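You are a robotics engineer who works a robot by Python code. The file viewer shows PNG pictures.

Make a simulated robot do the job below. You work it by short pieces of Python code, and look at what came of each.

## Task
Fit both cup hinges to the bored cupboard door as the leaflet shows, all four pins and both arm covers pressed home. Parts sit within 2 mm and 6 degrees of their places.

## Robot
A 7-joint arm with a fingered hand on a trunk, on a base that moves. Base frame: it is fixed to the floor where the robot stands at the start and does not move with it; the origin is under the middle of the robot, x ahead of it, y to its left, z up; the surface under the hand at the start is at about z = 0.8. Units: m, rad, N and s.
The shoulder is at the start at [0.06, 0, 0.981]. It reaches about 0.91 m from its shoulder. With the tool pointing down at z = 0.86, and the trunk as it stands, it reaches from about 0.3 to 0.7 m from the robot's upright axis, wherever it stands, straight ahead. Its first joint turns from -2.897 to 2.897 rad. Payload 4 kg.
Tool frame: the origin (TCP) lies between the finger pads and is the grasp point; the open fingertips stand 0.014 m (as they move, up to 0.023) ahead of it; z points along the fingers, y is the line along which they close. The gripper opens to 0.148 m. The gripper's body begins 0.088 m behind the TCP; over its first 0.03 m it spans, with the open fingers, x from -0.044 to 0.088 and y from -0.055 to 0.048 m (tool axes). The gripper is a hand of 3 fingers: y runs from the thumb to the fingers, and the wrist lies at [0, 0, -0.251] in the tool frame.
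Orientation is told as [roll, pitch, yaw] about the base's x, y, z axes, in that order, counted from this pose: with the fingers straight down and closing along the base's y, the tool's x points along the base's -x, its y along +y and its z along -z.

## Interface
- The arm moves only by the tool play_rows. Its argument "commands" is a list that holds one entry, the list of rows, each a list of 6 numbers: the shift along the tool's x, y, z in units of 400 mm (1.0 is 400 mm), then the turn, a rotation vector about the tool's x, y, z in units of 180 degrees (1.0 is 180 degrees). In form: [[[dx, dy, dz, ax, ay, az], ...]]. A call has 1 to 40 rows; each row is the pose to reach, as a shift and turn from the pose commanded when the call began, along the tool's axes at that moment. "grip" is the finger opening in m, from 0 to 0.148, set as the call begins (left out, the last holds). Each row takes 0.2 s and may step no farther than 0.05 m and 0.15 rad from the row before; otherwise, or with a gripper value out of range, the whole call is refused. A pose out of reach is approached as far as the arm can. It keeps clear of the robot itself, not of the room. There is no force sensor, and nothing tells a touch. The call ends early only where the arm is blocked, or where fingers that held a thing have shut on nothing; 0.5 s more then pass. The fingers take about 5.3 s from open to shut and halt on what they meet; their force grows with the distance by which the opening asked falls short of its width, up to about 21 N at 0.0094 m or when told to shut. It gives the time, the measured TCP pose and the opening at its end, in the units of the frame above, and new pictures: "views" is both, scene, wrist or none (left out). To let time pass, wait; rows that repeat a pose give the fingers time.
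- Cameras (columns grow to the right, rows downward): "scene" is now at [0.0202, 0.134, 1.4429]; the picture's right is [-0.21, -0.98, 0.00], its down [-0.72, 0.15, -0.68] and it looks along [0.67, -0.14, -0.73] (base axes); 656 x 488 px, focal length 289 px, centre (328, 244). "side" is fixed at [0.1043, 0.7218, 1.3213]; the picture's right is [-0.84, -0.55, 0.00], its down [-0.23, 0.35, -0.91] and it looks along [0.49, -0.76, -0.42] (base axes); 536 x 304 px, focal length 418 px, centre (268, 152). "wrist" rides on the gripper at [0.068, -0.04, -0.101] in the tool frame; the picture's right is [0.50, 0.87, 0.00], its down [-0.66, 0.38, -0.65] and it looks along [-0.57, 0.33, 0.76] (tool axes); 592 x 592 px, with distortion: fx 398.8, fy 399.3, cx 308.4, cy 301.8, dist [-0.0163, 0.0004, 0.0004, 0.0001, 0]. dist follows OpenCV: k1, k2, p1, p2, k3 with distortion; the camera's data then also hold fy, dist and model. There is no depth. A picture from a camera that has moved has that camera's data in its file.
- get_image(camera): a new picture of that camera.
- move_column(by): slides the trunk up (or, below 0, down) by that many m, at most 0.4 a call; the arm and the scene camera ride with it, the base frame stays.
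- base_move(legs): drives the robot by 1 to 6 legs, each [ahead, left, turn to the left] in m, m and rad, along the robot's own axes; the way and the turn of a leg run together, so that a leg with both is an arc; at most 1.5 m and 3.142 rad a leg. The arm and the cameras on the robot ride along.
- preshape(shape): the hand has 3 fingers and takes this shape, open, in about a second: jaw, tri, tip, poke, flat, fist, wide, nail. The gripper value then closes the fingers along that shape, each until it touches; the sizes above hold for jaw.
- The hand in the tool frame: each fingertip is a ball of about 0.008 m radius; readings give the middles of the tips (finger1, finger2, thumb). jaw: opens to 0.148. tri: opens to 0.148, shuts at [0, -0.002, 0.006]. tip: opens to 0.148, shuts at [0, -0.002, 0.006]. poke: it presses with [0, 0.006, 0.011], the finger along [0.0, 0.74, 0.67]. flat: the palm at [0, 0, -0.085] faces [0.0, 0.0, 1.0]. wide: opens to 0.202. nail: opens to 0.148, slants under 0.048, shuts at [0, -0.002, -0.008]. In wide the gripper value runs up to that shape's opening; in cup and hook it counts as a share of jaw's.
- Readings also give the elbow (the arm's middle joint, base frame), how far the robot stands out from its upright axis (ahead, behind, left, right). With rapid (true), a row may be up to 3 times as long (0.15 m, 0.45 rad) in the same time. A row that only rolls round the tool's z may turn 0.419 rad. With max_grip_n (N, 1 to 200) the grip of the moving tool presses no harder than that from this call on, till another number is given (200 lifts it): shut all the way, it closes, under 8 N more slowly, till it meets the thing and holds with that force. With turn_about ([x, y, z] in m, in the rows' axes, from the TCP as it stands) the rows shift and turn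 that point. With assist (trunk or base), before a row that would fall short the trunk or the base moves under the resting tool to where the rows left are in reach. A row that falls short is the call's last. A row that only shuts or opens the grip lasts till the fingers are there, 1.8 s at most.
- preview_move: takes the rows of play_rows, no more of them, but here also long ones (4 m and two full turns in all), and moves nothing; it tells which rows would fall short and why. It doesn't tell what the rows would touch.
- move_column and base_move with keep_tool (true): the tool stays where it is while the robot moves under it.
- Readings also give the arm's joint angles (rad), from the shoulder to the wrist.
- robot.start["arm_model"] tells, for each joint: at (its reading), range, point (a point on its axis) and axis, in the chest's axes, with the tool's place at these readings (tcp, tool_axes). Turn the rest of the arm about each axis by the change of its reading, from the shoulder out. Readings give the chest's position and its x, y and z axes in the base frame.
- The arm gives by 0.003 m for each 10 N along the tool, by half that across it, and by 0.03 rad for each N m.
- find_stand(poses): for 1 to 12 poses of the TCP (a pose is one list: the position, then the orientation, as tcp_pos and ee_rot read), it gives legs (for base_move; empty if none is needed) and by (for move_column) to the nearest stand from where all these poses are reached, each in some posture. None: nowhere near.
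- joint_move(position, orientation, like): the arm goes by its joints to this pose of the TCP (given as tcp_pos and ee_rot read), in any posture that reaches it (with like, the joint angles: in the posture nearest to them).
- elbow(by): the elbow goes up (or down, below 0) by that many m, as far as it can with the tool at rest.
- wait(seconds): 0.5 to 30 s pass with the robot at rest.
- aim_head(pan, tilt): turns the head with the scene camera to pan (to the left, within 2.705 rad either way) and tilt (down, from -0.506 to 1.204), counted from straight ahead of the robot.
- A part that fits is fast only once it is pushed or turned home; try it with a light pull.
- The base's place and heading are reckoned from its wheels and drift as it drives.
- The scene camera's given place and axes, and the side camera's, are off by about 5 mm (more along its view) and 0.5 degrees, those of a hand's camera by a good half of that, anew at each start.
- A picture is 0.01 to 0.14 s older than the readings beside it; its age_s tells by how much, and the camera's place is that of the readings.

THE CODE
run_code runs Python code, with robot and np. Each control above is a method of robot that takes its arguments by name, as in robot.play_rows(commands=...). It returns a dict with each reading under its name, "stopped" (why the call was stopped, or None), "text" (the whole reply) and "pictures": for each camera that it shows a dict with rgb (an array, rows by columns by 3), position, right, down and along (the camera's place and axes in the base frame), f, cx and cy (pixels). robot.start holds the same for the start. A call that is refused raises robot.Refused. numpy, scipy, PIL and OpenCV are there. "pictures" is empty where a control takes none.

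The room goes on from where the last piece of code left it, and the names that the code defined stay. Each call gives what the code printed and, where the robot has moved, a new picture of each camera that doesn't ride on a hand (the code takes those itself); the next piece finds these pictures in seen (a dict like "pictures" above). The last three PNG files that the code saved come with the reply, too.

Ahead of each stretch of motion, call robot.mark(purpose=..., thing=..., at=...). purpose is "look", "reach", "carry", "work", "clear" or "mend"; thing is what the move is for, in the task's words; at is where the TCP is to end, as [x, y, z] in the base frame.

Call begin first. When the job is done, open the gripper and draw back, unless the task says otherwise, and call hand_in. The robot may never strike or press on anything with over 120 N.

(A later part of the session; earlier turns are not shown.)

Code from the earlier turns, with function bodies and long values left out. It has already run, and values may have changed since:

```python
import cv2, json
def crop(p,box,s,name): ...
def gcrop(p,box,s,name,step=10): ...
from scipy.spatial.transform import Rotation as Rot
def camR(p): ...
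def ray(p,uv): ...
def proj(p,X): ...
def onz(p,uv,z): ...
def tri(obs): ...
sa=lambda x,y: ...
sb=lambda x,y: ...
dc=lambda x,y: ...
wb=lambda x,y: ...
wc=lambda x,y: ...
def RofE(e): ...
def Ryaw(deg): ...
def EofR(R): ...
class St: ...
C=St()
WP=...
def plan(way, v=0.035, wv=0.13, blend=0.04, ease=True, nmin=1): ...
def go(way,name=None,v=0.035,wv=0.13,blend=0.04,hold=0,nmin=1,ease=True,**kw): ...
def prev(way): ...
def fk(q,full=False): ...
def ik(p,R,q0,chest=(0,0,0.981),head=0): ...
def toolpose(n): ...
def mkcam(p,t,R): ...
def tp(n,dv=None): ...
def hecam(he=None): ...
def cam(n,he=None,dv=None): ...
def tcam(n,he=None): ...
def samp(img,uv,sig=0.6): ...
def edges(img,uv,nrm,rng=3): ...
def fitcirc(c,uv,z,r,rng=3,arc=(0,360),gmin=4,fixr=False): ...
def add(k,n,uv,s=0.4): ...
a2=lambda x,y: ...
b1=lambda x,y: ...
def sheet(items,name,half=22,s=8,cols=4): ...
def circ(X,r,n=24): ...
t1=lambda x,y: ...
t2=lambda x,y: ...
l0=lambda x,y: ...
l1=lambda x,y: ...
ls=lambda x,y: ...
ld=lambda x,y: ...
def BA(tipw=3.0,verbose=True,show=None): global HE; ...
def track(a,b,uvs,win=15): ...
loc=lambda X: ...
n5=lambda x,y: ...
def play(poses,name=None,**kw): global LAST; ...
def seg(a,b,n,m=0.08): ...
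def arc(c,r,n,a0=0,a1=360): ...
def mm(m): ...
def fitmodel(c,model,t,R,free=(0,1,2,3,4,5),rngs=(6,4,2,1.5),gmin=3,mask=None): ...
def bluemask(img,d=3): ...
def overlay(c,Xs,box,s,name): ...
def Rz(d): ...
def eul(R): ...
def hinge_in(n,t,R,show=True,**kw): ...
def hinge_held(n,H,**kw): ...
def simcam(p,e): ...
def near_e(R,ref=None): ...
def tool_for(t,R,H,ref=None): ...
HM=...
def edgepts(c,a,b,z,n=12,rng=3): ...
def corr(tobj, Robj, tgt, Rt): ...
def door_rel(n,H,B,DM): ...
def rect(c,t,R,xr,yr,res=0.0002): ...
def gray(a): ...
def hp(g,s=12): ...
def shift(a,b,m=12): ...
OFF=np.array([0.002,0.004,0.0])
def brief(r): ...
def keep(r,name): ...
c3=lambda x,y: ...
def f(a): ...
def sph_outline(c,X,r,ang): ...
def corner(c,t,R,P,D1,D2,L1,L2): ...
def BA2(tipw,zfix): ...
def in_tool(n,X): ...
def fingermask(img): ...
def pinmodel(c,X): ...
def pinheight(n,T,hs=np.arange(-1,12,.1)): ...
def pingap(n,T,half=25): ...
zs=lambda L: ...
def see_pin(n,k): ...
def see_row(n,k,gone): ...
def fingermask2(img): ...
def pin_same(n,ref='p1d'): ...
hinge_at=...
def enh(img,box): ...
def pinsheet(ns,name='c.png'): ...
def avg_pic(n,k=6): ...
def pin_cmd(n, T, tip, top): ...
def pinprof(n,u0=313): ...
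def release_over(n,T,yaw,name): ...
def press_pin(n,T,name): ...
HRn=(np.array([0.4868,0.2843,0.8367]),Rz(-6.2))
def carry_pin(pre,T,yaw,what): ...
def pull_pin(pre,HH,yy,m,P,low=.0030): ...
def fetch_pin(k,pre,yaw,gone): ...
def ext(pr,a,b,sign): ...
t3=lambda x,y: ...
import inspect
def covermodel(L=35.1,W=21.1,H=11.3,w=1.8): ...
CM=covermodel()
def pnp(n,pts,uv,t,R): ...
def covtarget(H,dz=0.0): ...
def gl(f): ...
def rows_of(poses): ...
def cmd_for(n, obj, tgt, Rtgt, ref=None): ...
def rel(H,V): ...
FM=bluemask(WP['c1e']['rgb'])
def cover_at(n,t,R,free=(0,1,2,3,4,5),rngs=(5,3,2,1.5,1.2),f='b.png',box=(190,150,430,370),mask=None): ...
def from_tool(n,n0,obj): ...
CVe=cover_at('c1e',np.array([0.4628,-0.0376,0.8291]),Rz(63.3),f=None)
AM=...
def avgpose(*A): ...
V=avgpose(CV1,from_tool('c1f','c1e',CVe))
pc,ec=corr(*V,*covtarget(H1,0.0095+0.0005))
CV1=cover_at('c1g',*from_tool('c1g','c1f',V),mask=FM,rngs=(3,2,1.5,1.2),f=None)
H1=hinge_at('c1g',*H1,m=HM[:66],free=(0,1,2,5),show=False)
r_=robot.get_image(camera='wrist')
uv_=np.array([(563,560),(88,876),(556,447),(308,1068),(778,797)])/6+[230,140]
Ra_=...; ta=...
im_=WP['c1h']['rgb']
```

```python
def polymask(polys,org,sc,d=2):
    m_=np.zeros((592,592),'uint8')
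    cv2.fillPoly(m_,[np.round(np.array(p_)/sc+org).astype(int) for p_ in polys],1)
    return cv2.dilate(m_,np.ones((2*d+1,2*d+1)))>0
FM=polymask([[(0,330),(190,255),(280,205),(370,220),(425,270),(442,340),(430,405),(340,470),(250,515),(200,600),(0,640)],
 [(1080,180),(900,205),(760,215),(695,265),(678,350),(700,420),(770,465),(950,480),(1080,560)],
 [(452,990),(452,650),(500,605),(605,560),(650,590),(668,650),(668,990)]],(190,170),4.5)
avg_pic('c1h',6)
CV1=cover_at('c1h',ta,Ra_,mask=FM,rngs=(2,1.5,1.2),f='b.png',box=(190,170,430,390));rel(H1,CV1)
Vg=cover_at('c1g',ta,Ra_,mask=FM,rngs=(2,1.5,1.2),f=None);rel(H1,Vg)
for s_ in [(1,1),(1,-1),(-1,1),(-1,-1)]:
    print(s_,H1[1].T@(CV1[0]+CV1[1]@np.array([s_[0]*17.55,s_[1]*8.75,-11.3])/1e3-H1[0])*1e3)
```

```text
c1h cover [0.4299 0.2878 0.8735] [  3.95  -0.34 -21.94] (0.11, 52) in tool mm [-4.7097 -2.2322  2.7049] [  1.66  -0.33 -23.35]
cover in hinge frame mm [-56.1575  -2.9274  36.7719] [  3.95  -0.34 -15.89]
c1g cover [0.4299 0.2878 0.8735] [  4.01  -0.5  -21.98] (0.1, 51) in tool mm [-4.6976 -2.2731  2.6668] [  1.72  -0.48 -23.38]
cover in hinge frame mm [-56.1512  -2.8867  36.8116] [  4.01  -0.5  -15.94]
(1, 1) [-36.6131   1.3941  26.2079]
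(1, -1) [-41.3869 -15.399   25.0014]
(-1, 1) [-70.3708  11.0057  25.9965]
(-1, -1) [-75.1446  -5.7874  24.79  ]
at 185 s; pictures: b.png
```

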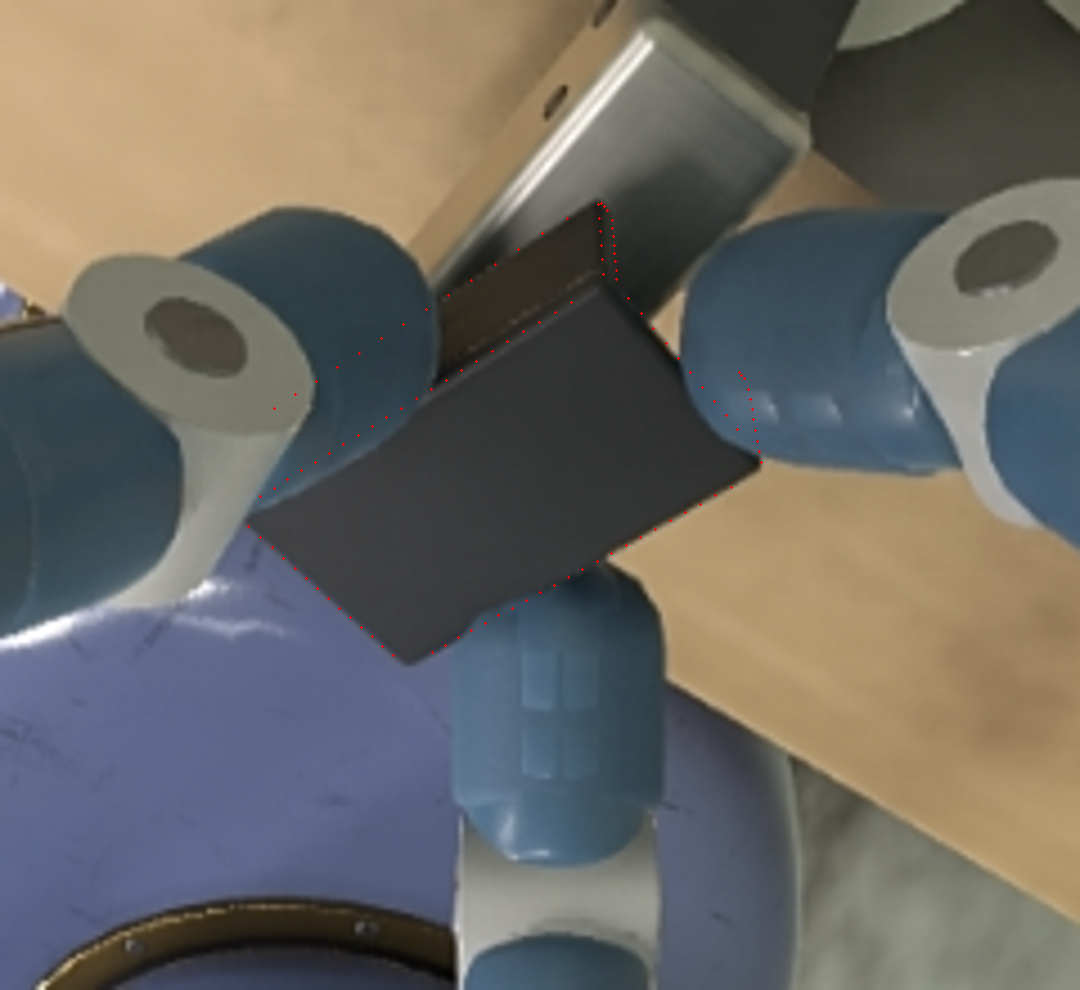

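```python
def tilt_target(H,pitch,zrear):
    # cover pitched front-up, rear leg bottoms at zrear (m) over the arm top
    Rp=Rot.from_euler('y',-pitch,degrees=True).as_matrix()
    x_=-0.0549-(Rp@[0,0,-0.0025])[0]; z_=0.0242+zrear-(Rp@[-0.01755,0,-0.0113])[2]
    return H[0]+H[1]@np.array([x_,0,z_]),H[1]@Rp
V=avgpose(CV1,Vg)
T1=tilt_target(H1,9,0.0013)
pc,ec=corr(*V,*T1);print(pc-C.p,np.degrees(ec))
robot.mark(purpose='mend',thing='first arm cover',at=[float(x) for x in pc-OFF])
ps=plan([(pc,ec)],v=0.01,wv=0.1,ease=False);print(robot.preview_move(commands=[rows_of(ps)])['text'])
play(ps,name='c1i');avg_pic('c1i',4)
CV1=cover_at('c1i',*from_tool('c1i','c1h',V),mask=FM,rngs=(4,3,2,1.5,1.2),f=None)
H1=hinge_at('c1i',*H1,m=HM[:66],free=(0,1,2,5),show=False)
rel(H1,CV1);rel(H1,from_tool('c1i','c1h',V));rel(H1,tilt_target(H1,9,0.0013))
overlay(cam('c1i'),[H1[0]+AM[:,:3]@H1[1].T,CV1[0]+CM[:,:3]@CV1[1].T],(230,140,420,330),5.5,'a.png')
crop(WP['c1i'],(0,0,592,592),1.6,'b.png')
```

```text
[0.0011 0.0045 0.0034] [   4.895     7.2266 -162.5154]
every row is in reach
fingertips at the last pose, as now bent (base frame): [[0.454, 0.281, 0.878], [0.421, 0.27, 0.874], [0.43, 0.304, 0.873]]
t 186.1 tcp [0.435, 0.2864, 0.881] rot [0.085, 0.126, -2.839] open 0.0256 stopped None
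  cmd [0.4361 0.2905 0.8791] [   4.895     7.2266 -162.5154] err mm [ 0.9 -0.1  1.9] trunk 0.8715
  tips [[0.0173, 0.0103, 0.0051], [-0.0168, 0.0125, 0.0055], [-0.0003, -0.0189, 0.0053]] q [-0.827, -0.143, -0.346, 2.07, -0.175, 1.103, 1.826]
c1i cover [0.4316 0.2909 0.876 ] [ 0.26 -7.57 -4.21] (0.09, 56) in tool mm [-4.8635 -1.7089  3.5013] [  2.18   0.94 -21.4 ]
c1i hinge [0.4862 0.2847 0.8373] [ 0.    0.   -6.14] (0.02, 56)
cover in hinge frame mm [-54.9122   0.3099  38.7677] [ 0.26 -7.57  1.93]
cover in hinge frame mm [-55.0993   0.8955  39.5477] [ 0.06 -8.98 -0.01]
cover in hinge frame mm [-55.2911  -0.      39.4063] [ 0. -9.  0.]
at 186 s; pictures: scene, side, a.png, b.png
```

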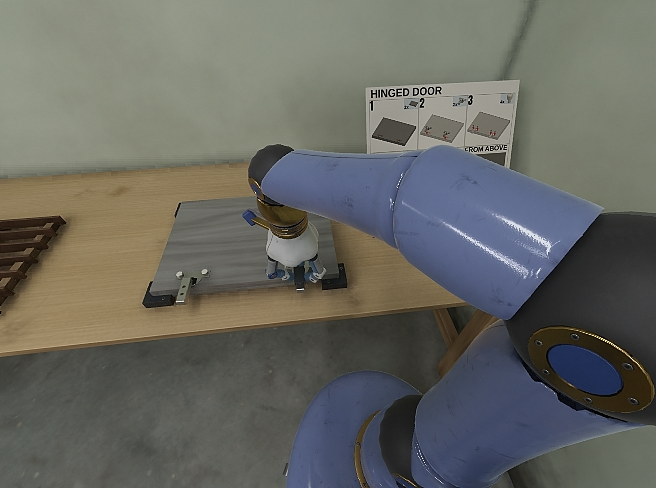

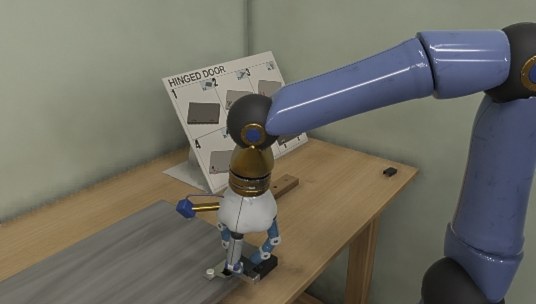

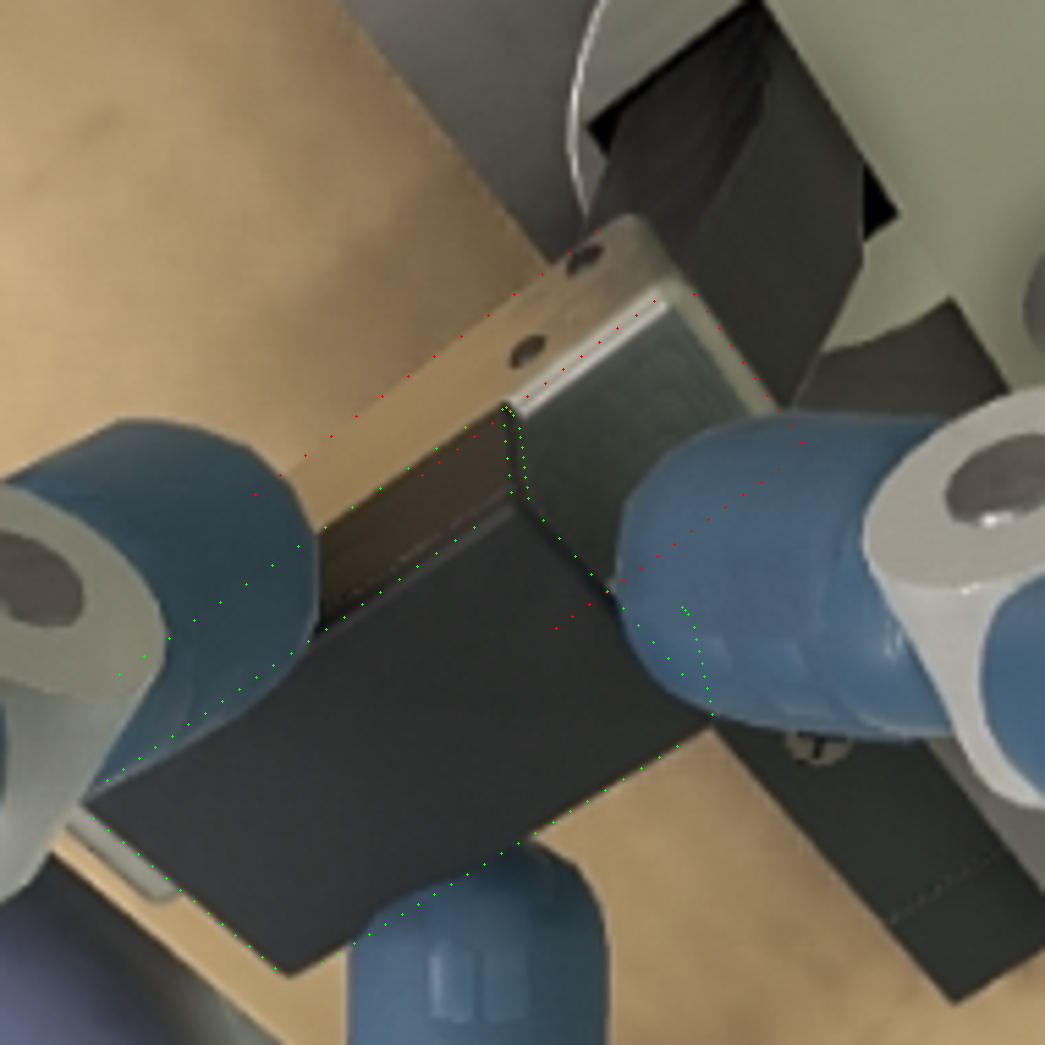

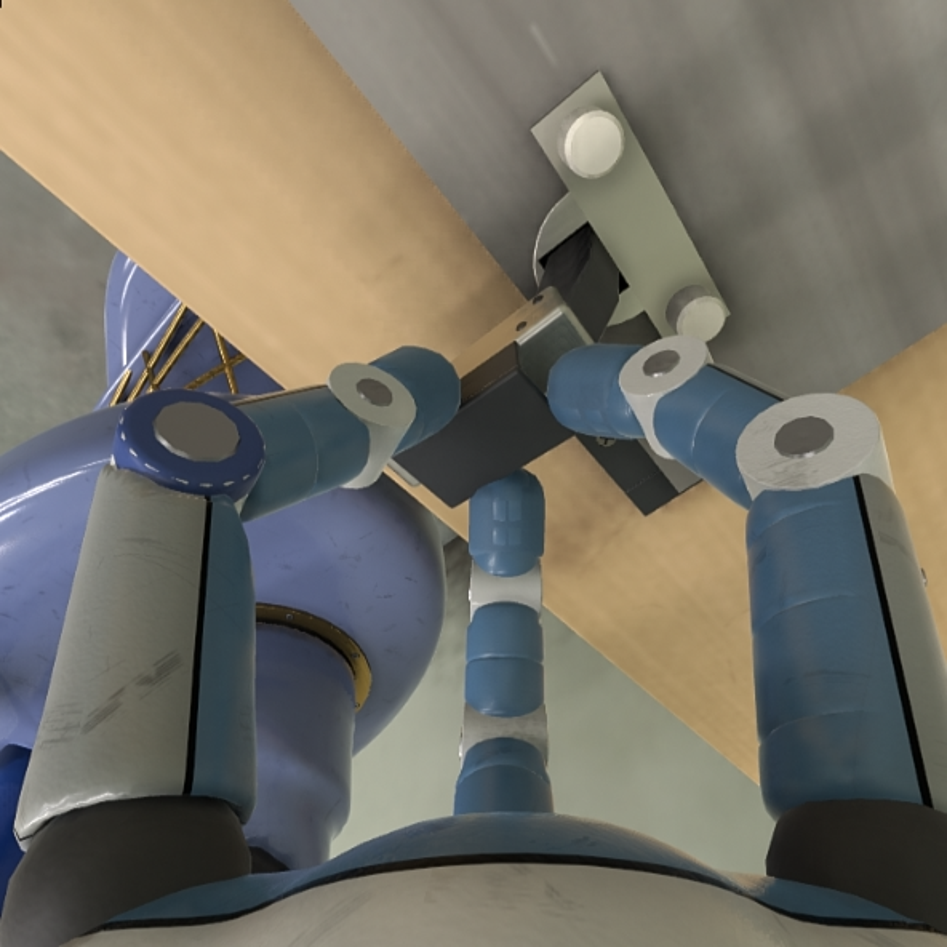

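```python
V=avgpose(CV1,CV1,from_tool('c1i','c1h',V));rel(H1,V)
T1=tilt_target(H1,8,-0.0064);rel(H1,T1)
pc,ec=corr(*V,*T1);print(pc-C.p,np.degrees(ec))
robot.mark(purpose='carry',thing='first arm cover',at=[float(x) for x in pc-OFF])
go([(pc+[0,0,0.005],ec),(pc,ec)],name='c1j',v=0.003,blend=0.001,ease=False);avg_pic('c1j',4)
CV1=cover_at('c1j',*from_tool('c1j','c1i',V),mask=FM,rngs=(4,3,2,1.5,1.2),f=None)
H1=hinge_at('c1j',*H1,m=HM[:66],free=(0,1,2,5),show=False)
rel(H1,CV1);rel(H1,from_tool('c1j','c1i',V))
overlay(cam('c1j'),[H1[0]+AM[:,:3]@H1[1].T,CV1[0]+CM[:,:3]@CV1[1].T],(220,150,410,340),5.5,'a.png')
```

```text
cover in hinge frame mm [-54.9746   0.5051  39.0277] [ 0.19 -8.04  1.28]
cover in hinge frame mm [-55.2479  -0.      31.4325] [ 0. -8.  0.]
[-0.0003 -0.0006 -0.0076] [   5.0534    7.1174 -163.8058]
t 186.9 tcp [0.4336, 0.2852, 0.8729] rot [0.086, 0.124, -2.856] open 0.0261 stopped None
  cmd [0.4358 0.29   0.8715] [   5.0534    7.1174 -163.8058] err mm [-0.2 -0.8  1.4] trunk 0.8715
  tips [[0.0158, 0.0093, 0.0045], [-0.0151, 0.0118, 0.0054], [-0.0003, -0.0189, 0.0053]] q [-0.822, -0.136, -0.342, 2.089, -0.175, 1.08, 1.847]
c1j cover [0.4301 0.2902 0.8687] [-1.29 -6.51 -6.98] (0.08, 51) in tool mm [-5.2132 -2.0774  2.9404] [  0.49   2.01 -23.04]
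c1j hinge [0.4854 0.2851 0.8402] [ 0.    0.   -5.63] (0.08, 56)
cover in hinge frame mm [-55.5149  -0.3719  28.5236] [-1.29 -6.51 -1.35]
cover in hinge frame mm [-55.0337  -0.4063  28.3041] [ 0.08 -7.99 -0.32]
at 187 s; pictures: scene, side, a.png
```

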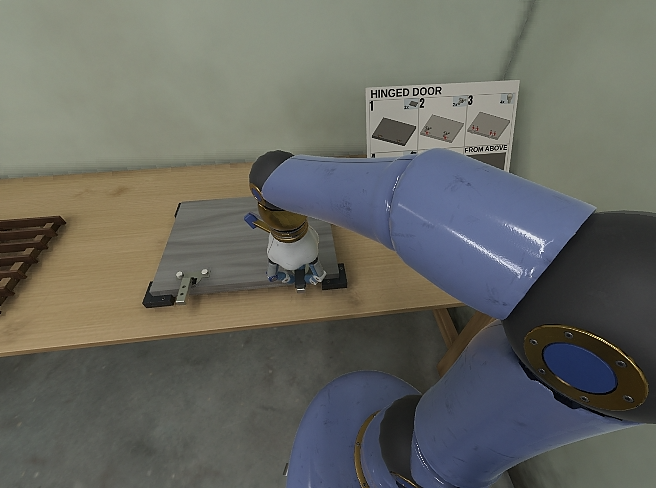

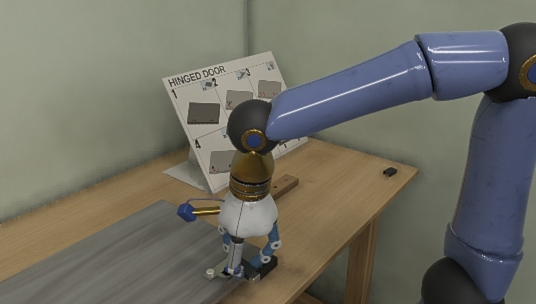

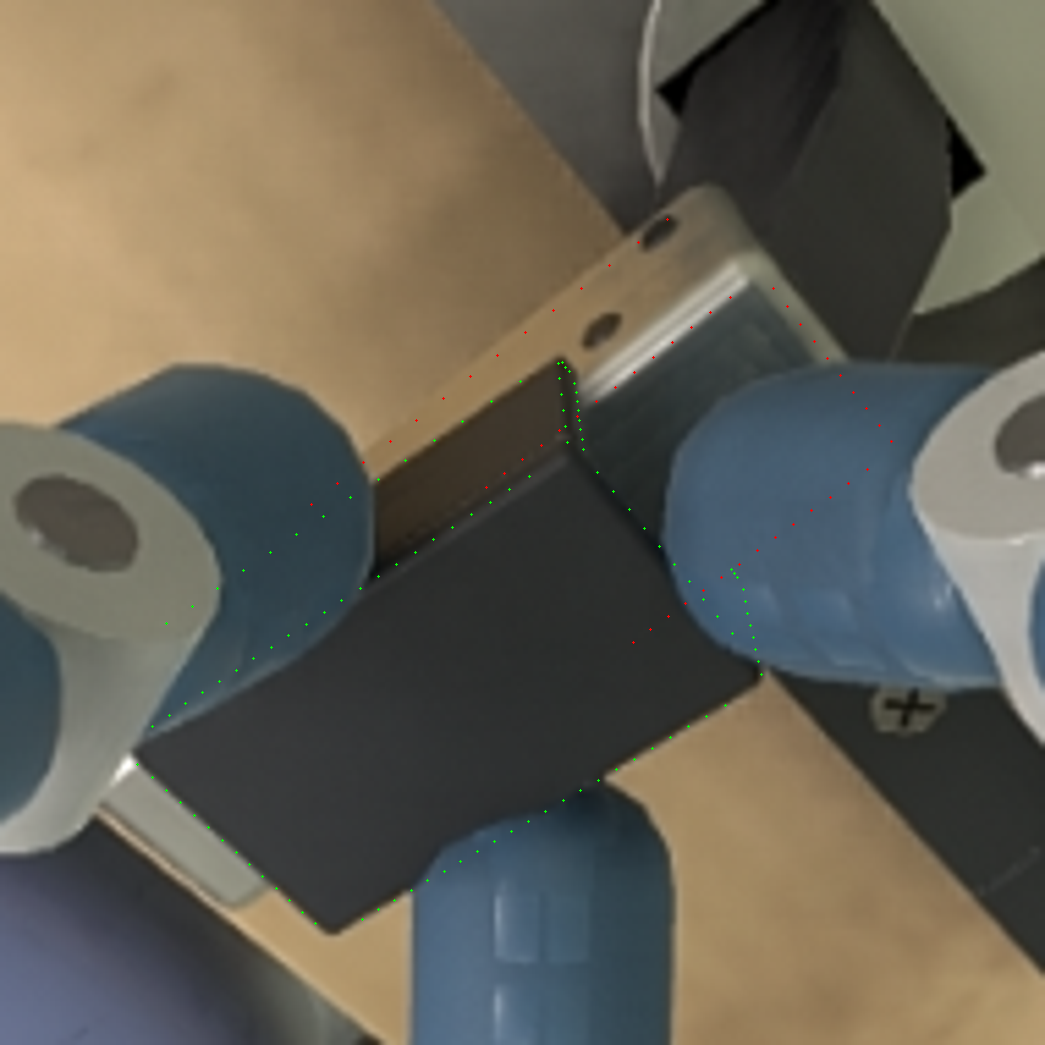

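```python
AM2=mm([seg((-26,8,10.2),(-50,8,10.2),12)])
def hinge2(n,H,mask,free=(0,1,2,5),rngs=(6,4,3,2,1.5)):
    t_,R_,q_=fitmodel(cam(n),HM[:66],H[0],H[1],free=free,rngs=rngs,mask=mask);print(n,'hinge',t_,eul(R_),q_);return t_,R_
H1=hinge2('c1j',HRn,FM);rel(H1,CV1)
overlay(cam('c1j'),[H1[0]+np.vstack([AM,HM[:66]])[:,:3]@H1[1].T,CV1[0]+CM[:,:3]@CV1[1].T],(220,30,490,340),3.6,'b.png')
zz=(H1[1].T@(CV1[0]-H1[0]))[2]
if zz<0.0325:
    robot.mark(purpose='clear',thing='first arm cover',at=[float(x) for x in C.p+[0,0,0.015]-OFF])
    play([(C.p.copy(),C.e.copy())],name='c1k',grip=0.040);avg_pic('c1k',4)
    crop(WP['c1k'],(200,140,430,350),4.8,'a.png')
```

```text
c1j hinge [0.4859 0.2843 0.8368] [ 0.    0.   -5.62] (0.01, 53)
cover in hinge frame mm [-56.1163   0.4391  31.9743] [-1.29 -6.51 -1.36]
t 188.4 tcp [0.4338, 0.2853, 0.8728] rot [0.084, 0.124, -2.856] open 0.0396 stopped None
  cmd [0.4358 0.29   0.8715] [   5.0534    7.1174 -163.8058] err mm [ 0.  -0.7  1.3] trunk 0.8715
  tips [[0.0242, 0.0142, 0.0063], [-0.0245, 0.0149, 0.0049], [0.0, -0.0281, 0.0055]] q [-0.822, -0.136, -0.342, 2.089, -0.175, 1.08, 1.847]
at 188 s; pictures: scene, side, b.png, a.png
```

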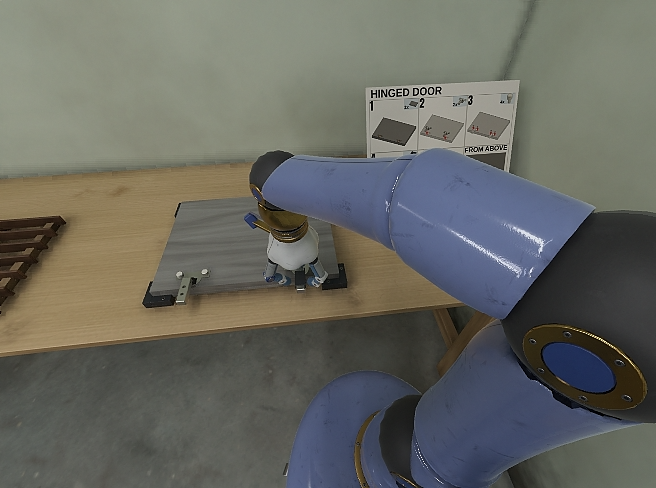

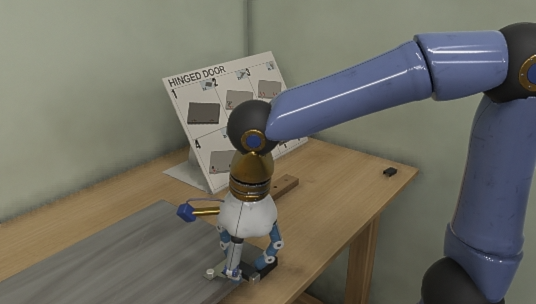

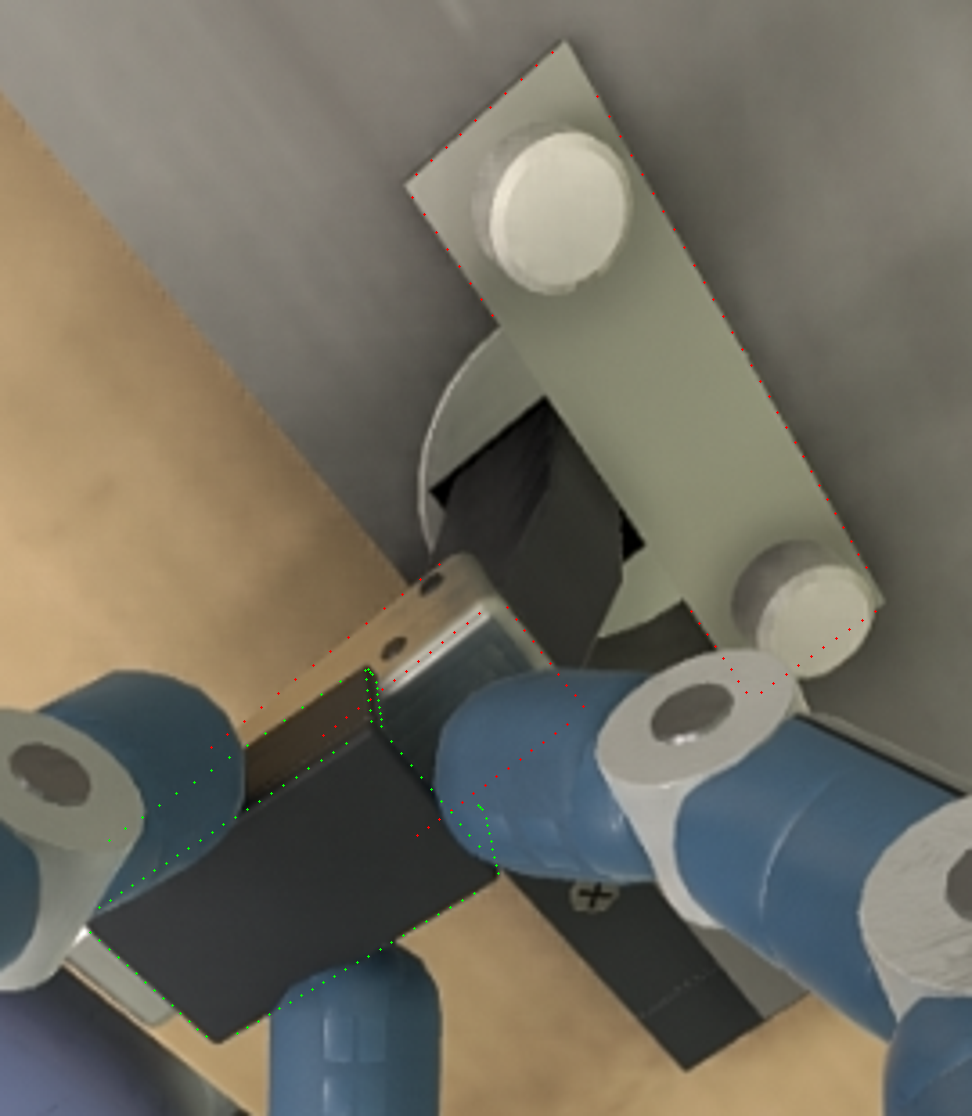

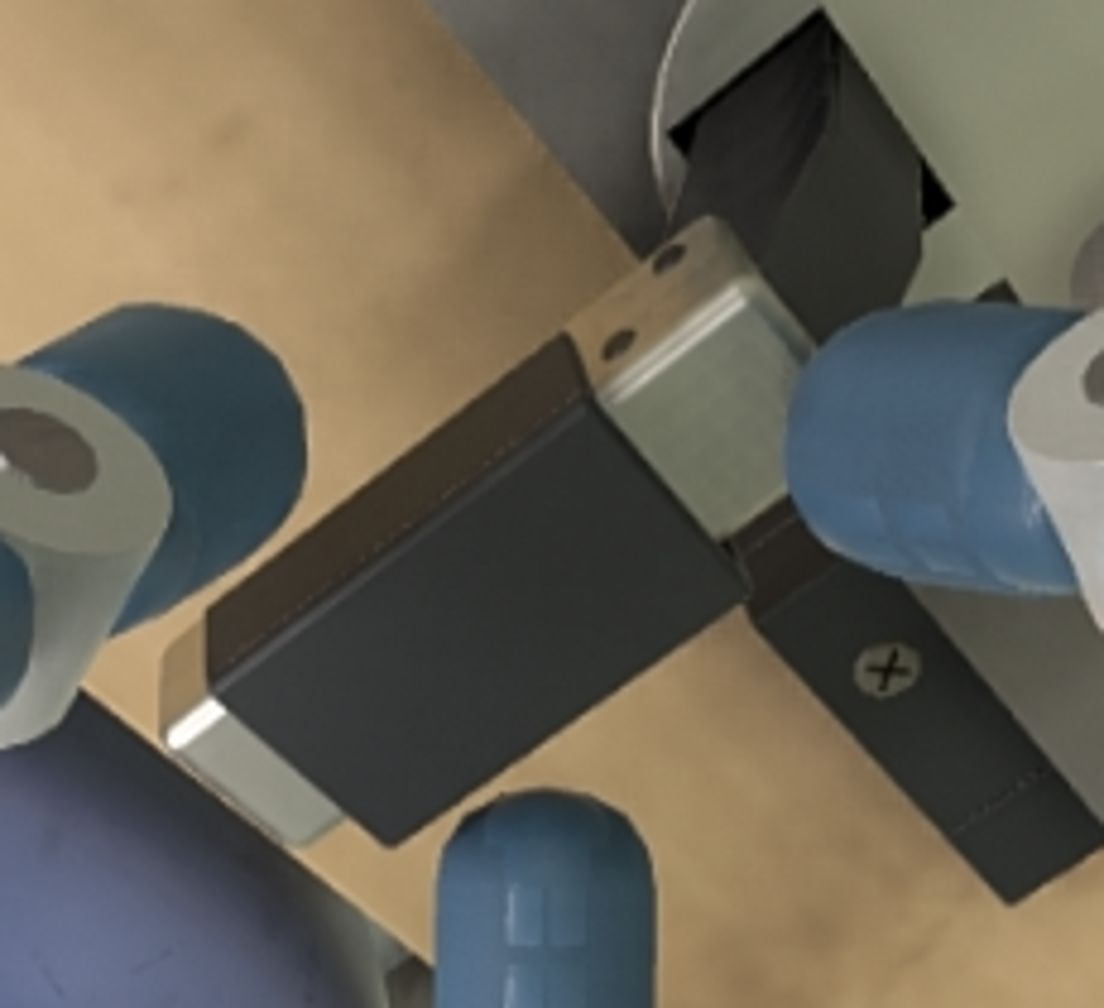

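```python
FMk=polymask([[(0,365),(130,303),(230,315),(300,390),(305,490),(240,570),(110,640),(60,730),(0,750)],
 [(1104,305),(900,303),(820,350),(785,440),(805,530),(900,585),(1104,620)],
 [(435,1008),(435,870),(480,805),(545,788),(620,815),(658,890),(658,1008)]],(200,140),4.8)
avg_pic('c1k',8)
H1=hinge2('c1k',HRn,FMk)
CV1=cover_at('c1k',*covtarget(H1),mask=FMk,rngs=(6,4,3,2,1.5,1.2),f=None);rel(H1,CV1)
CVl=cover_at('c1k',*covtarget(H1),free=(0,1,2,5),mask=FMk,rngs=(6,4,3,2,1.5,1.2),f=None);rel(H1,CVl)
AM3=mm([seg((-24,-7.6,23.8),(-36,-7.6,23.8),8),seg((-24,8,10.2),(-80,8,10.2),20),seg((-23.5,-8,24.2),(-23.5,8,24.2),10),seg((-80.2,-8,23.9),(-80.2,8,23.9),10),seg((-74,-7.6,23.8),(-80,-7.6,23.8),5),seg((-80.2,7.7,11),(-80.2,7.7,23),6)])
overlay(cam('c1k'),[H1[0]+AM3[:,:3]@H1[1].T,CV1[0]+CM[:,:3]@CV1[1].T],(220,170,390,330),6.5,'a.png')
im_=WP['c1k']['rgb'].astype(float);crop(np.clip(255*(im_/255)**0.55,0,255).astype('uint8'),(300,195,375,280),13,'b.png')
```

```text
c1k hinge [0.4855 0.2844 0.8375] [ 0.    0.   -5.66] (0.06, 50)
c1k cover [0.431  0.2903 0.8657] [ 0.73  0.93 -6.95] (0.1, 97) in tool mm [-4.7888 -2.0872  6.0054] [  2.49   9.43 -22.78]
cover in hinge frame mm [-54.755    0.5396  28.1735] [ 0.73  0.93 -1.29]
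c1k cover [0.4311 0.2904 0.8659] [ 0.    0.   -6.56] (0.18, 98) in tool mm [-4.6896 -2.1822  5.7548] [  1.81   8.49 -22.41]
cover in hinge frame mm [-54.7351   0.673   28.4254] [ 0.   0.  -0.9]
at 188 s; pictures: a.png, b.png
```

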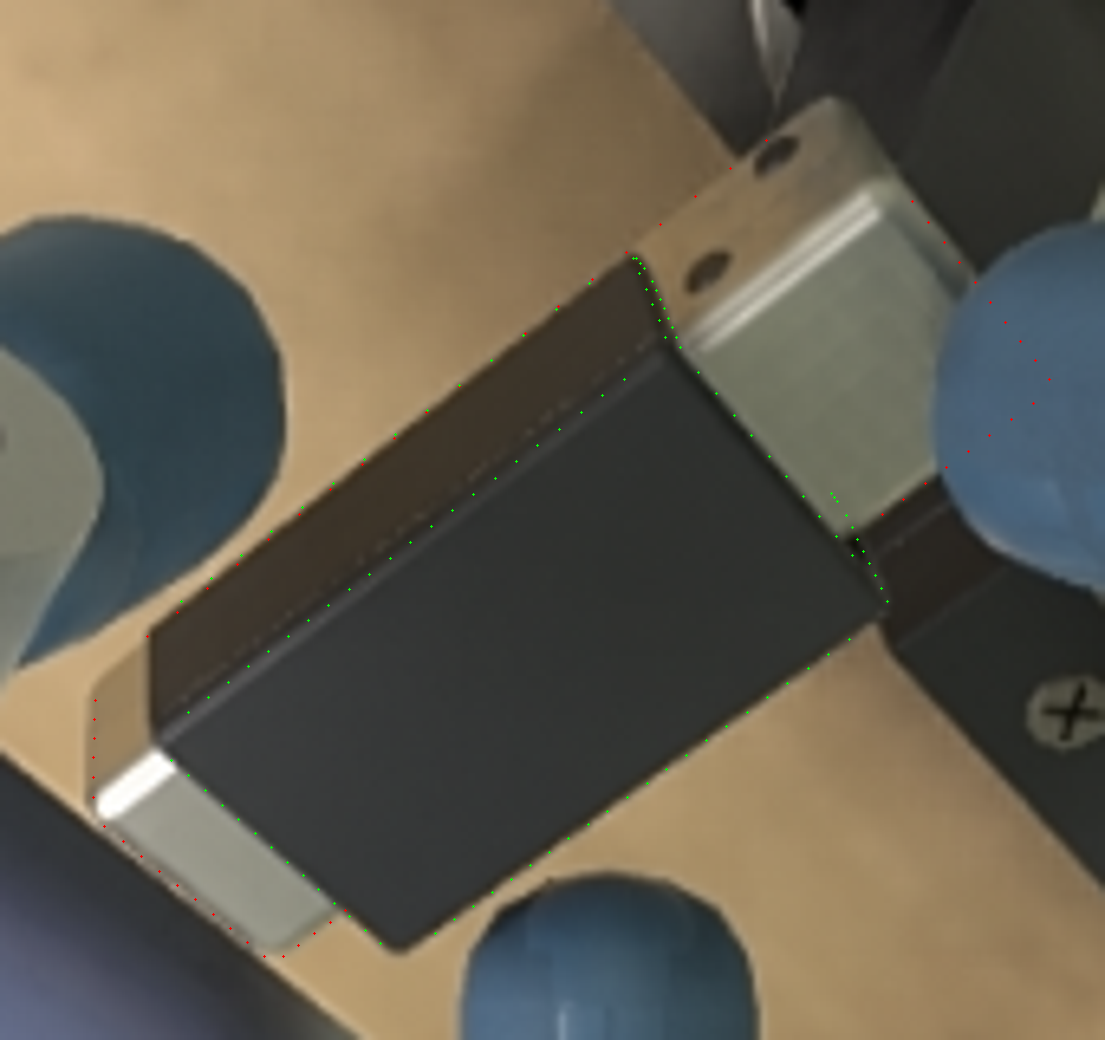

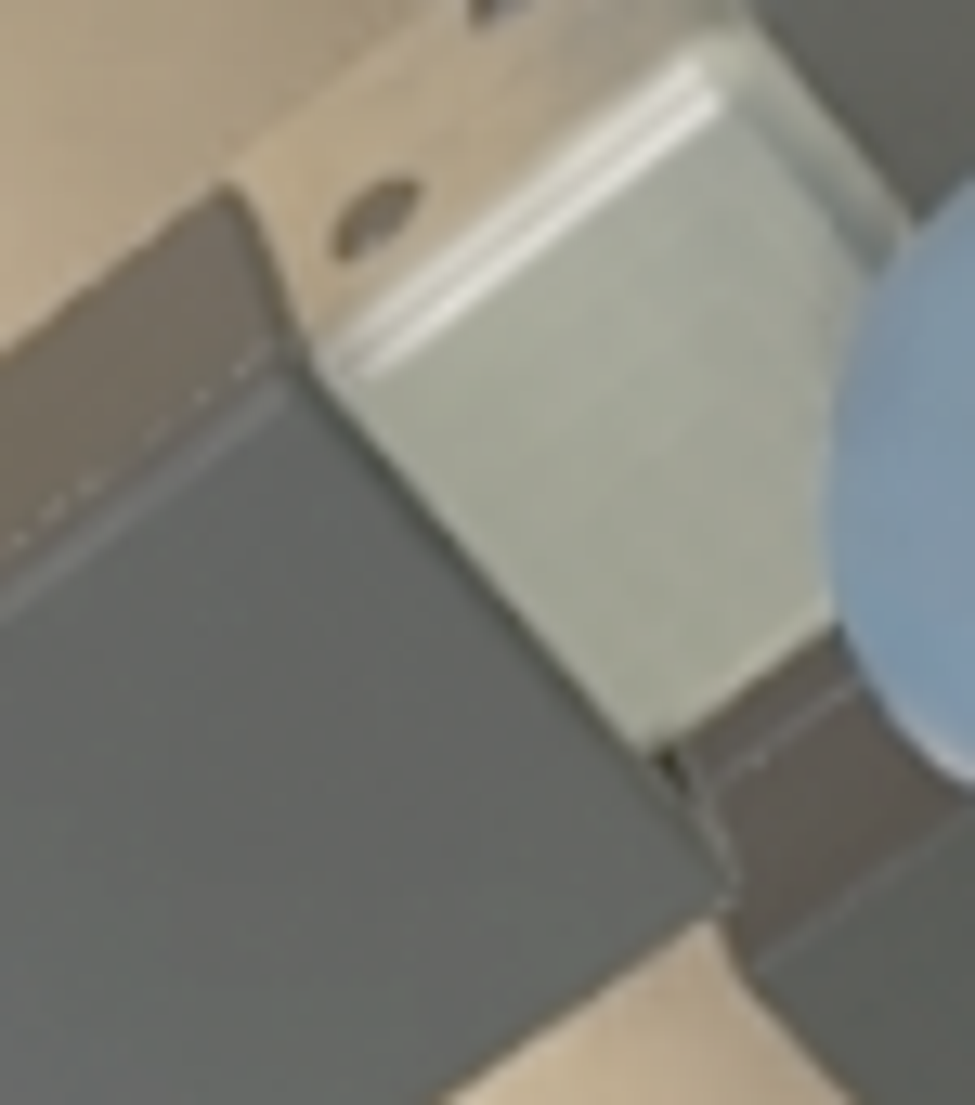

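```python
cc=CVl[0].copy();print(cc)
robot.mark(purpose='work',thing='first arm cover',at=[float(x) for x in np.r_[cc[:2],0.8765]-OFF])
eL=np.radians([0,0,-186.0]);p0_,e0_=C.p.copy(),C.e.copy()
ps=[]
for k_,(z_,a_) in enumerate(zip([0.884,0.887,0.887,0.886,0.885,0.883],[0.1,0.35,0.6,0.8,0.93,1.0])):
    ps.append((np.r_[p0_[:2]+(cc[:2]-p0_[:2])*a_,z_],e0_+(eL-e0_)*a_))
play(ps,name='c1l',grip=0.0,max_grip_n=200);avg_pic('c1l',6)
crop(WP['c1l'],(200,20,480,340),3.6,'a.png')
```

```text
[0.4311 0.2904 0.8659]
t 190.1 tcp [0.4297, 0.2864, 0.8833] rot [0.001, 0.005, 3.04] open 0.0003 stopped None
  cmd [0.4311 0.2904 0.883 ] [   0.    0. -186.] err mm [ 0.6 -0.   0.3] trunk 0.8715
  tips [[0.0061, 0.0037, 0.007], [-0.008, 0.004, 0.0076], [-0.0001, -0.0083, 0.0059]] q [-0.761, -0.073, -0.365, 1.984, -0.031, 1.222, 2.079]
at 190 s; pictures: scene, side, a.png
```

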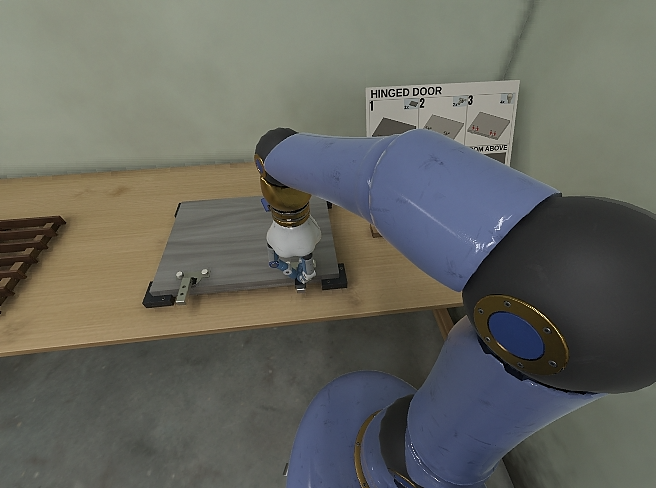

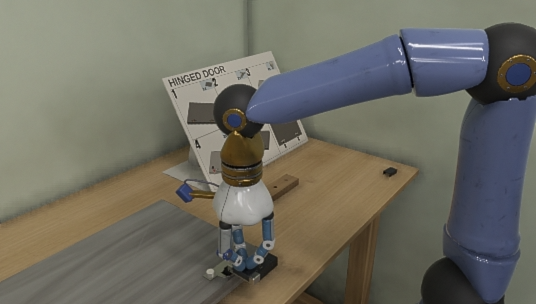

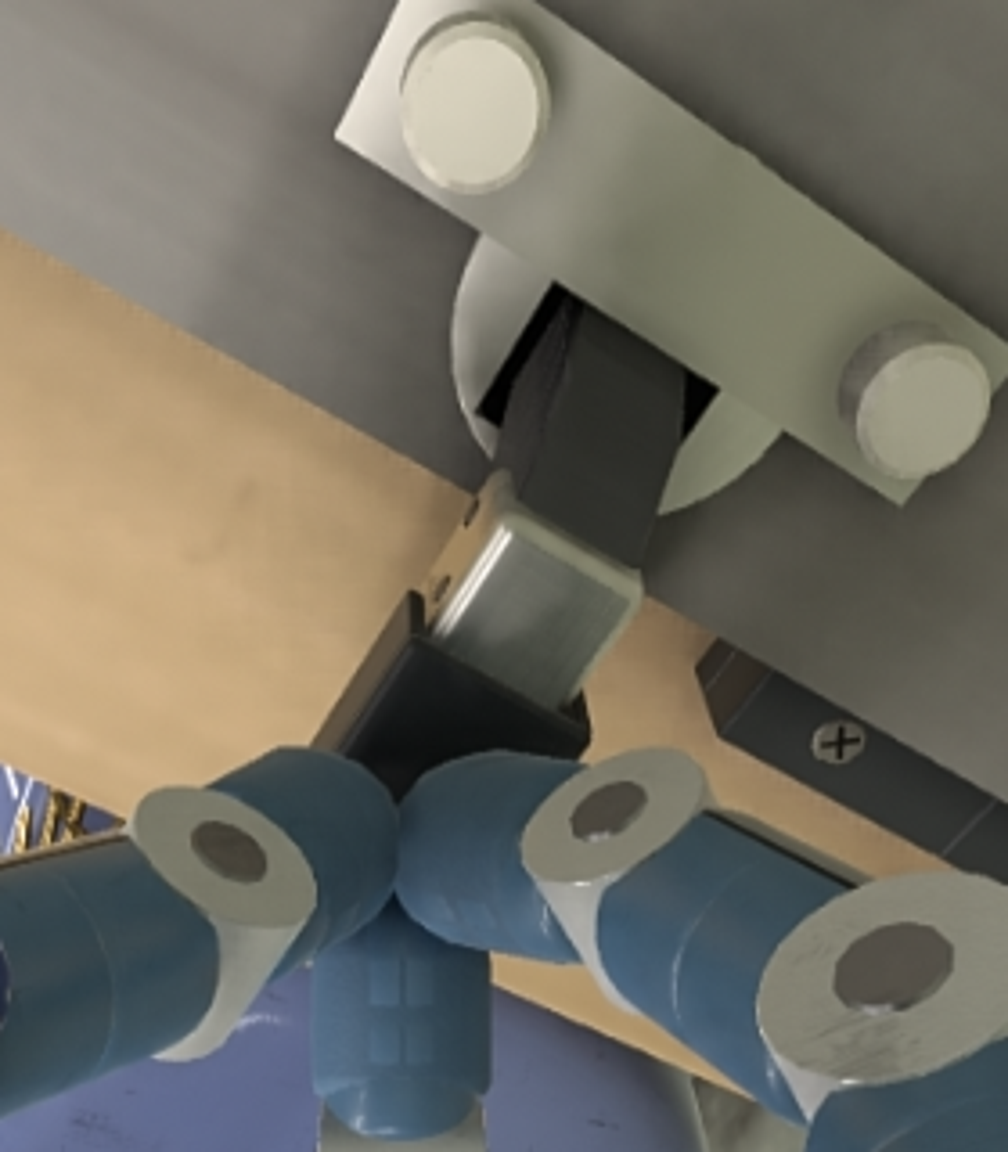

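```python
FMs=polymask([[(0,1152),(0,850),(130,820),(150,785),(215,785),(280,743),(350,755),(398,800),(440,765),(500,748),(580,758),(680,748),(720,805),(1008,870),(1008,1152)]],(200,20),3.6)
def state(n,H,mask,free=(0,1,2)):
    H_=hinge2(n,H,mask)
    V_=cover_at(n,*covtarget(H_,0.001),free=free,mask=mask,rngs=(4,3,2,1.5,1.2),f=None);rel(H_,V_)
    print('tcp in hinge',H_[1].T@(tp(n)[0]-H_[0])*1e3)
    return H_,V_
Hl,Vl=state('c1l',HRn,FMs)
go([(np.r_[C.p[:2],0.870],None)],name='c1m',v=0.0035,ease=False);avg_pic('c1m',6)
Hm,Vm=state('c1m',HRn,FMs)
overlay(cam('c1l'),[Hl[0]+AM3[:,:3]@Hl[1].T,Vl[0]+CM[:,:3]@Vl[1].T],(270,140,400,260),8,'a.png')
overlay(cam('c1m'),[Hm[0]+AM3[:,:3]@Hm[1].T,Vm[0]+CM[:,:3]@Vm[1].T],(270,140,400,260),8,'b.png')
crop(WP['c1m'],(200,20,500,340),3.4,'c.png')
```

```text
c1l hinge [0.4852 0.2838 0.8365] [ 0.    0.   -5.62] (0.03, 61)
c1l cover [0.4308 0.2894 0.8647] [ 0.    0.   -5.62] (0.22, 51) in tool mm [-0.0975  0.8588 18.2491] [0.04 0.19 0.28]
cover in hinge frame mm [-54.7064   0.2746  28.2397] [0. 0. 0.]
tcp in hinge [-54.6659   1.1467  46.4884]
t 191.4 tcp [0.4301, 0.284, 0.8785] rot [0.0, 0.006, 3.042] open 0.0003 stopped None
  cmd [0.4311 0.2904 0.87  ] [   0.    0. -186.] err mm [ 1.  -2.4  8.5] trunk 0.8716
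  tips [[0.0046, 0.0019, 0.0063], [-0.0058, 0.0024, 0.0058], [0.0, -0.0074, 0.0049]] q [-0.757, -0.072, -0.365, 2.002, -0.031, 1.199, 2.077]
c1m hinge [0.4864 0.2833 0.8367] [ 0.    0.   -5.64] (0.09, 62)
c1m cover [0.432  0.2892 0.8648] [ 0.    0.   -5.64] (0.28, 50) in tool mm [ 0.3164 -0.9963 13.4165] [-0.04  0.47  0.16]
cover in hinge frame mm [-54.6603   0.452   28.0625] [0. 0. 0.]
tcp in hinge [-55.0901  -0.5522  41.4753]
at 191 s; pictures: scene, side, a.png, b.png, c.png
```

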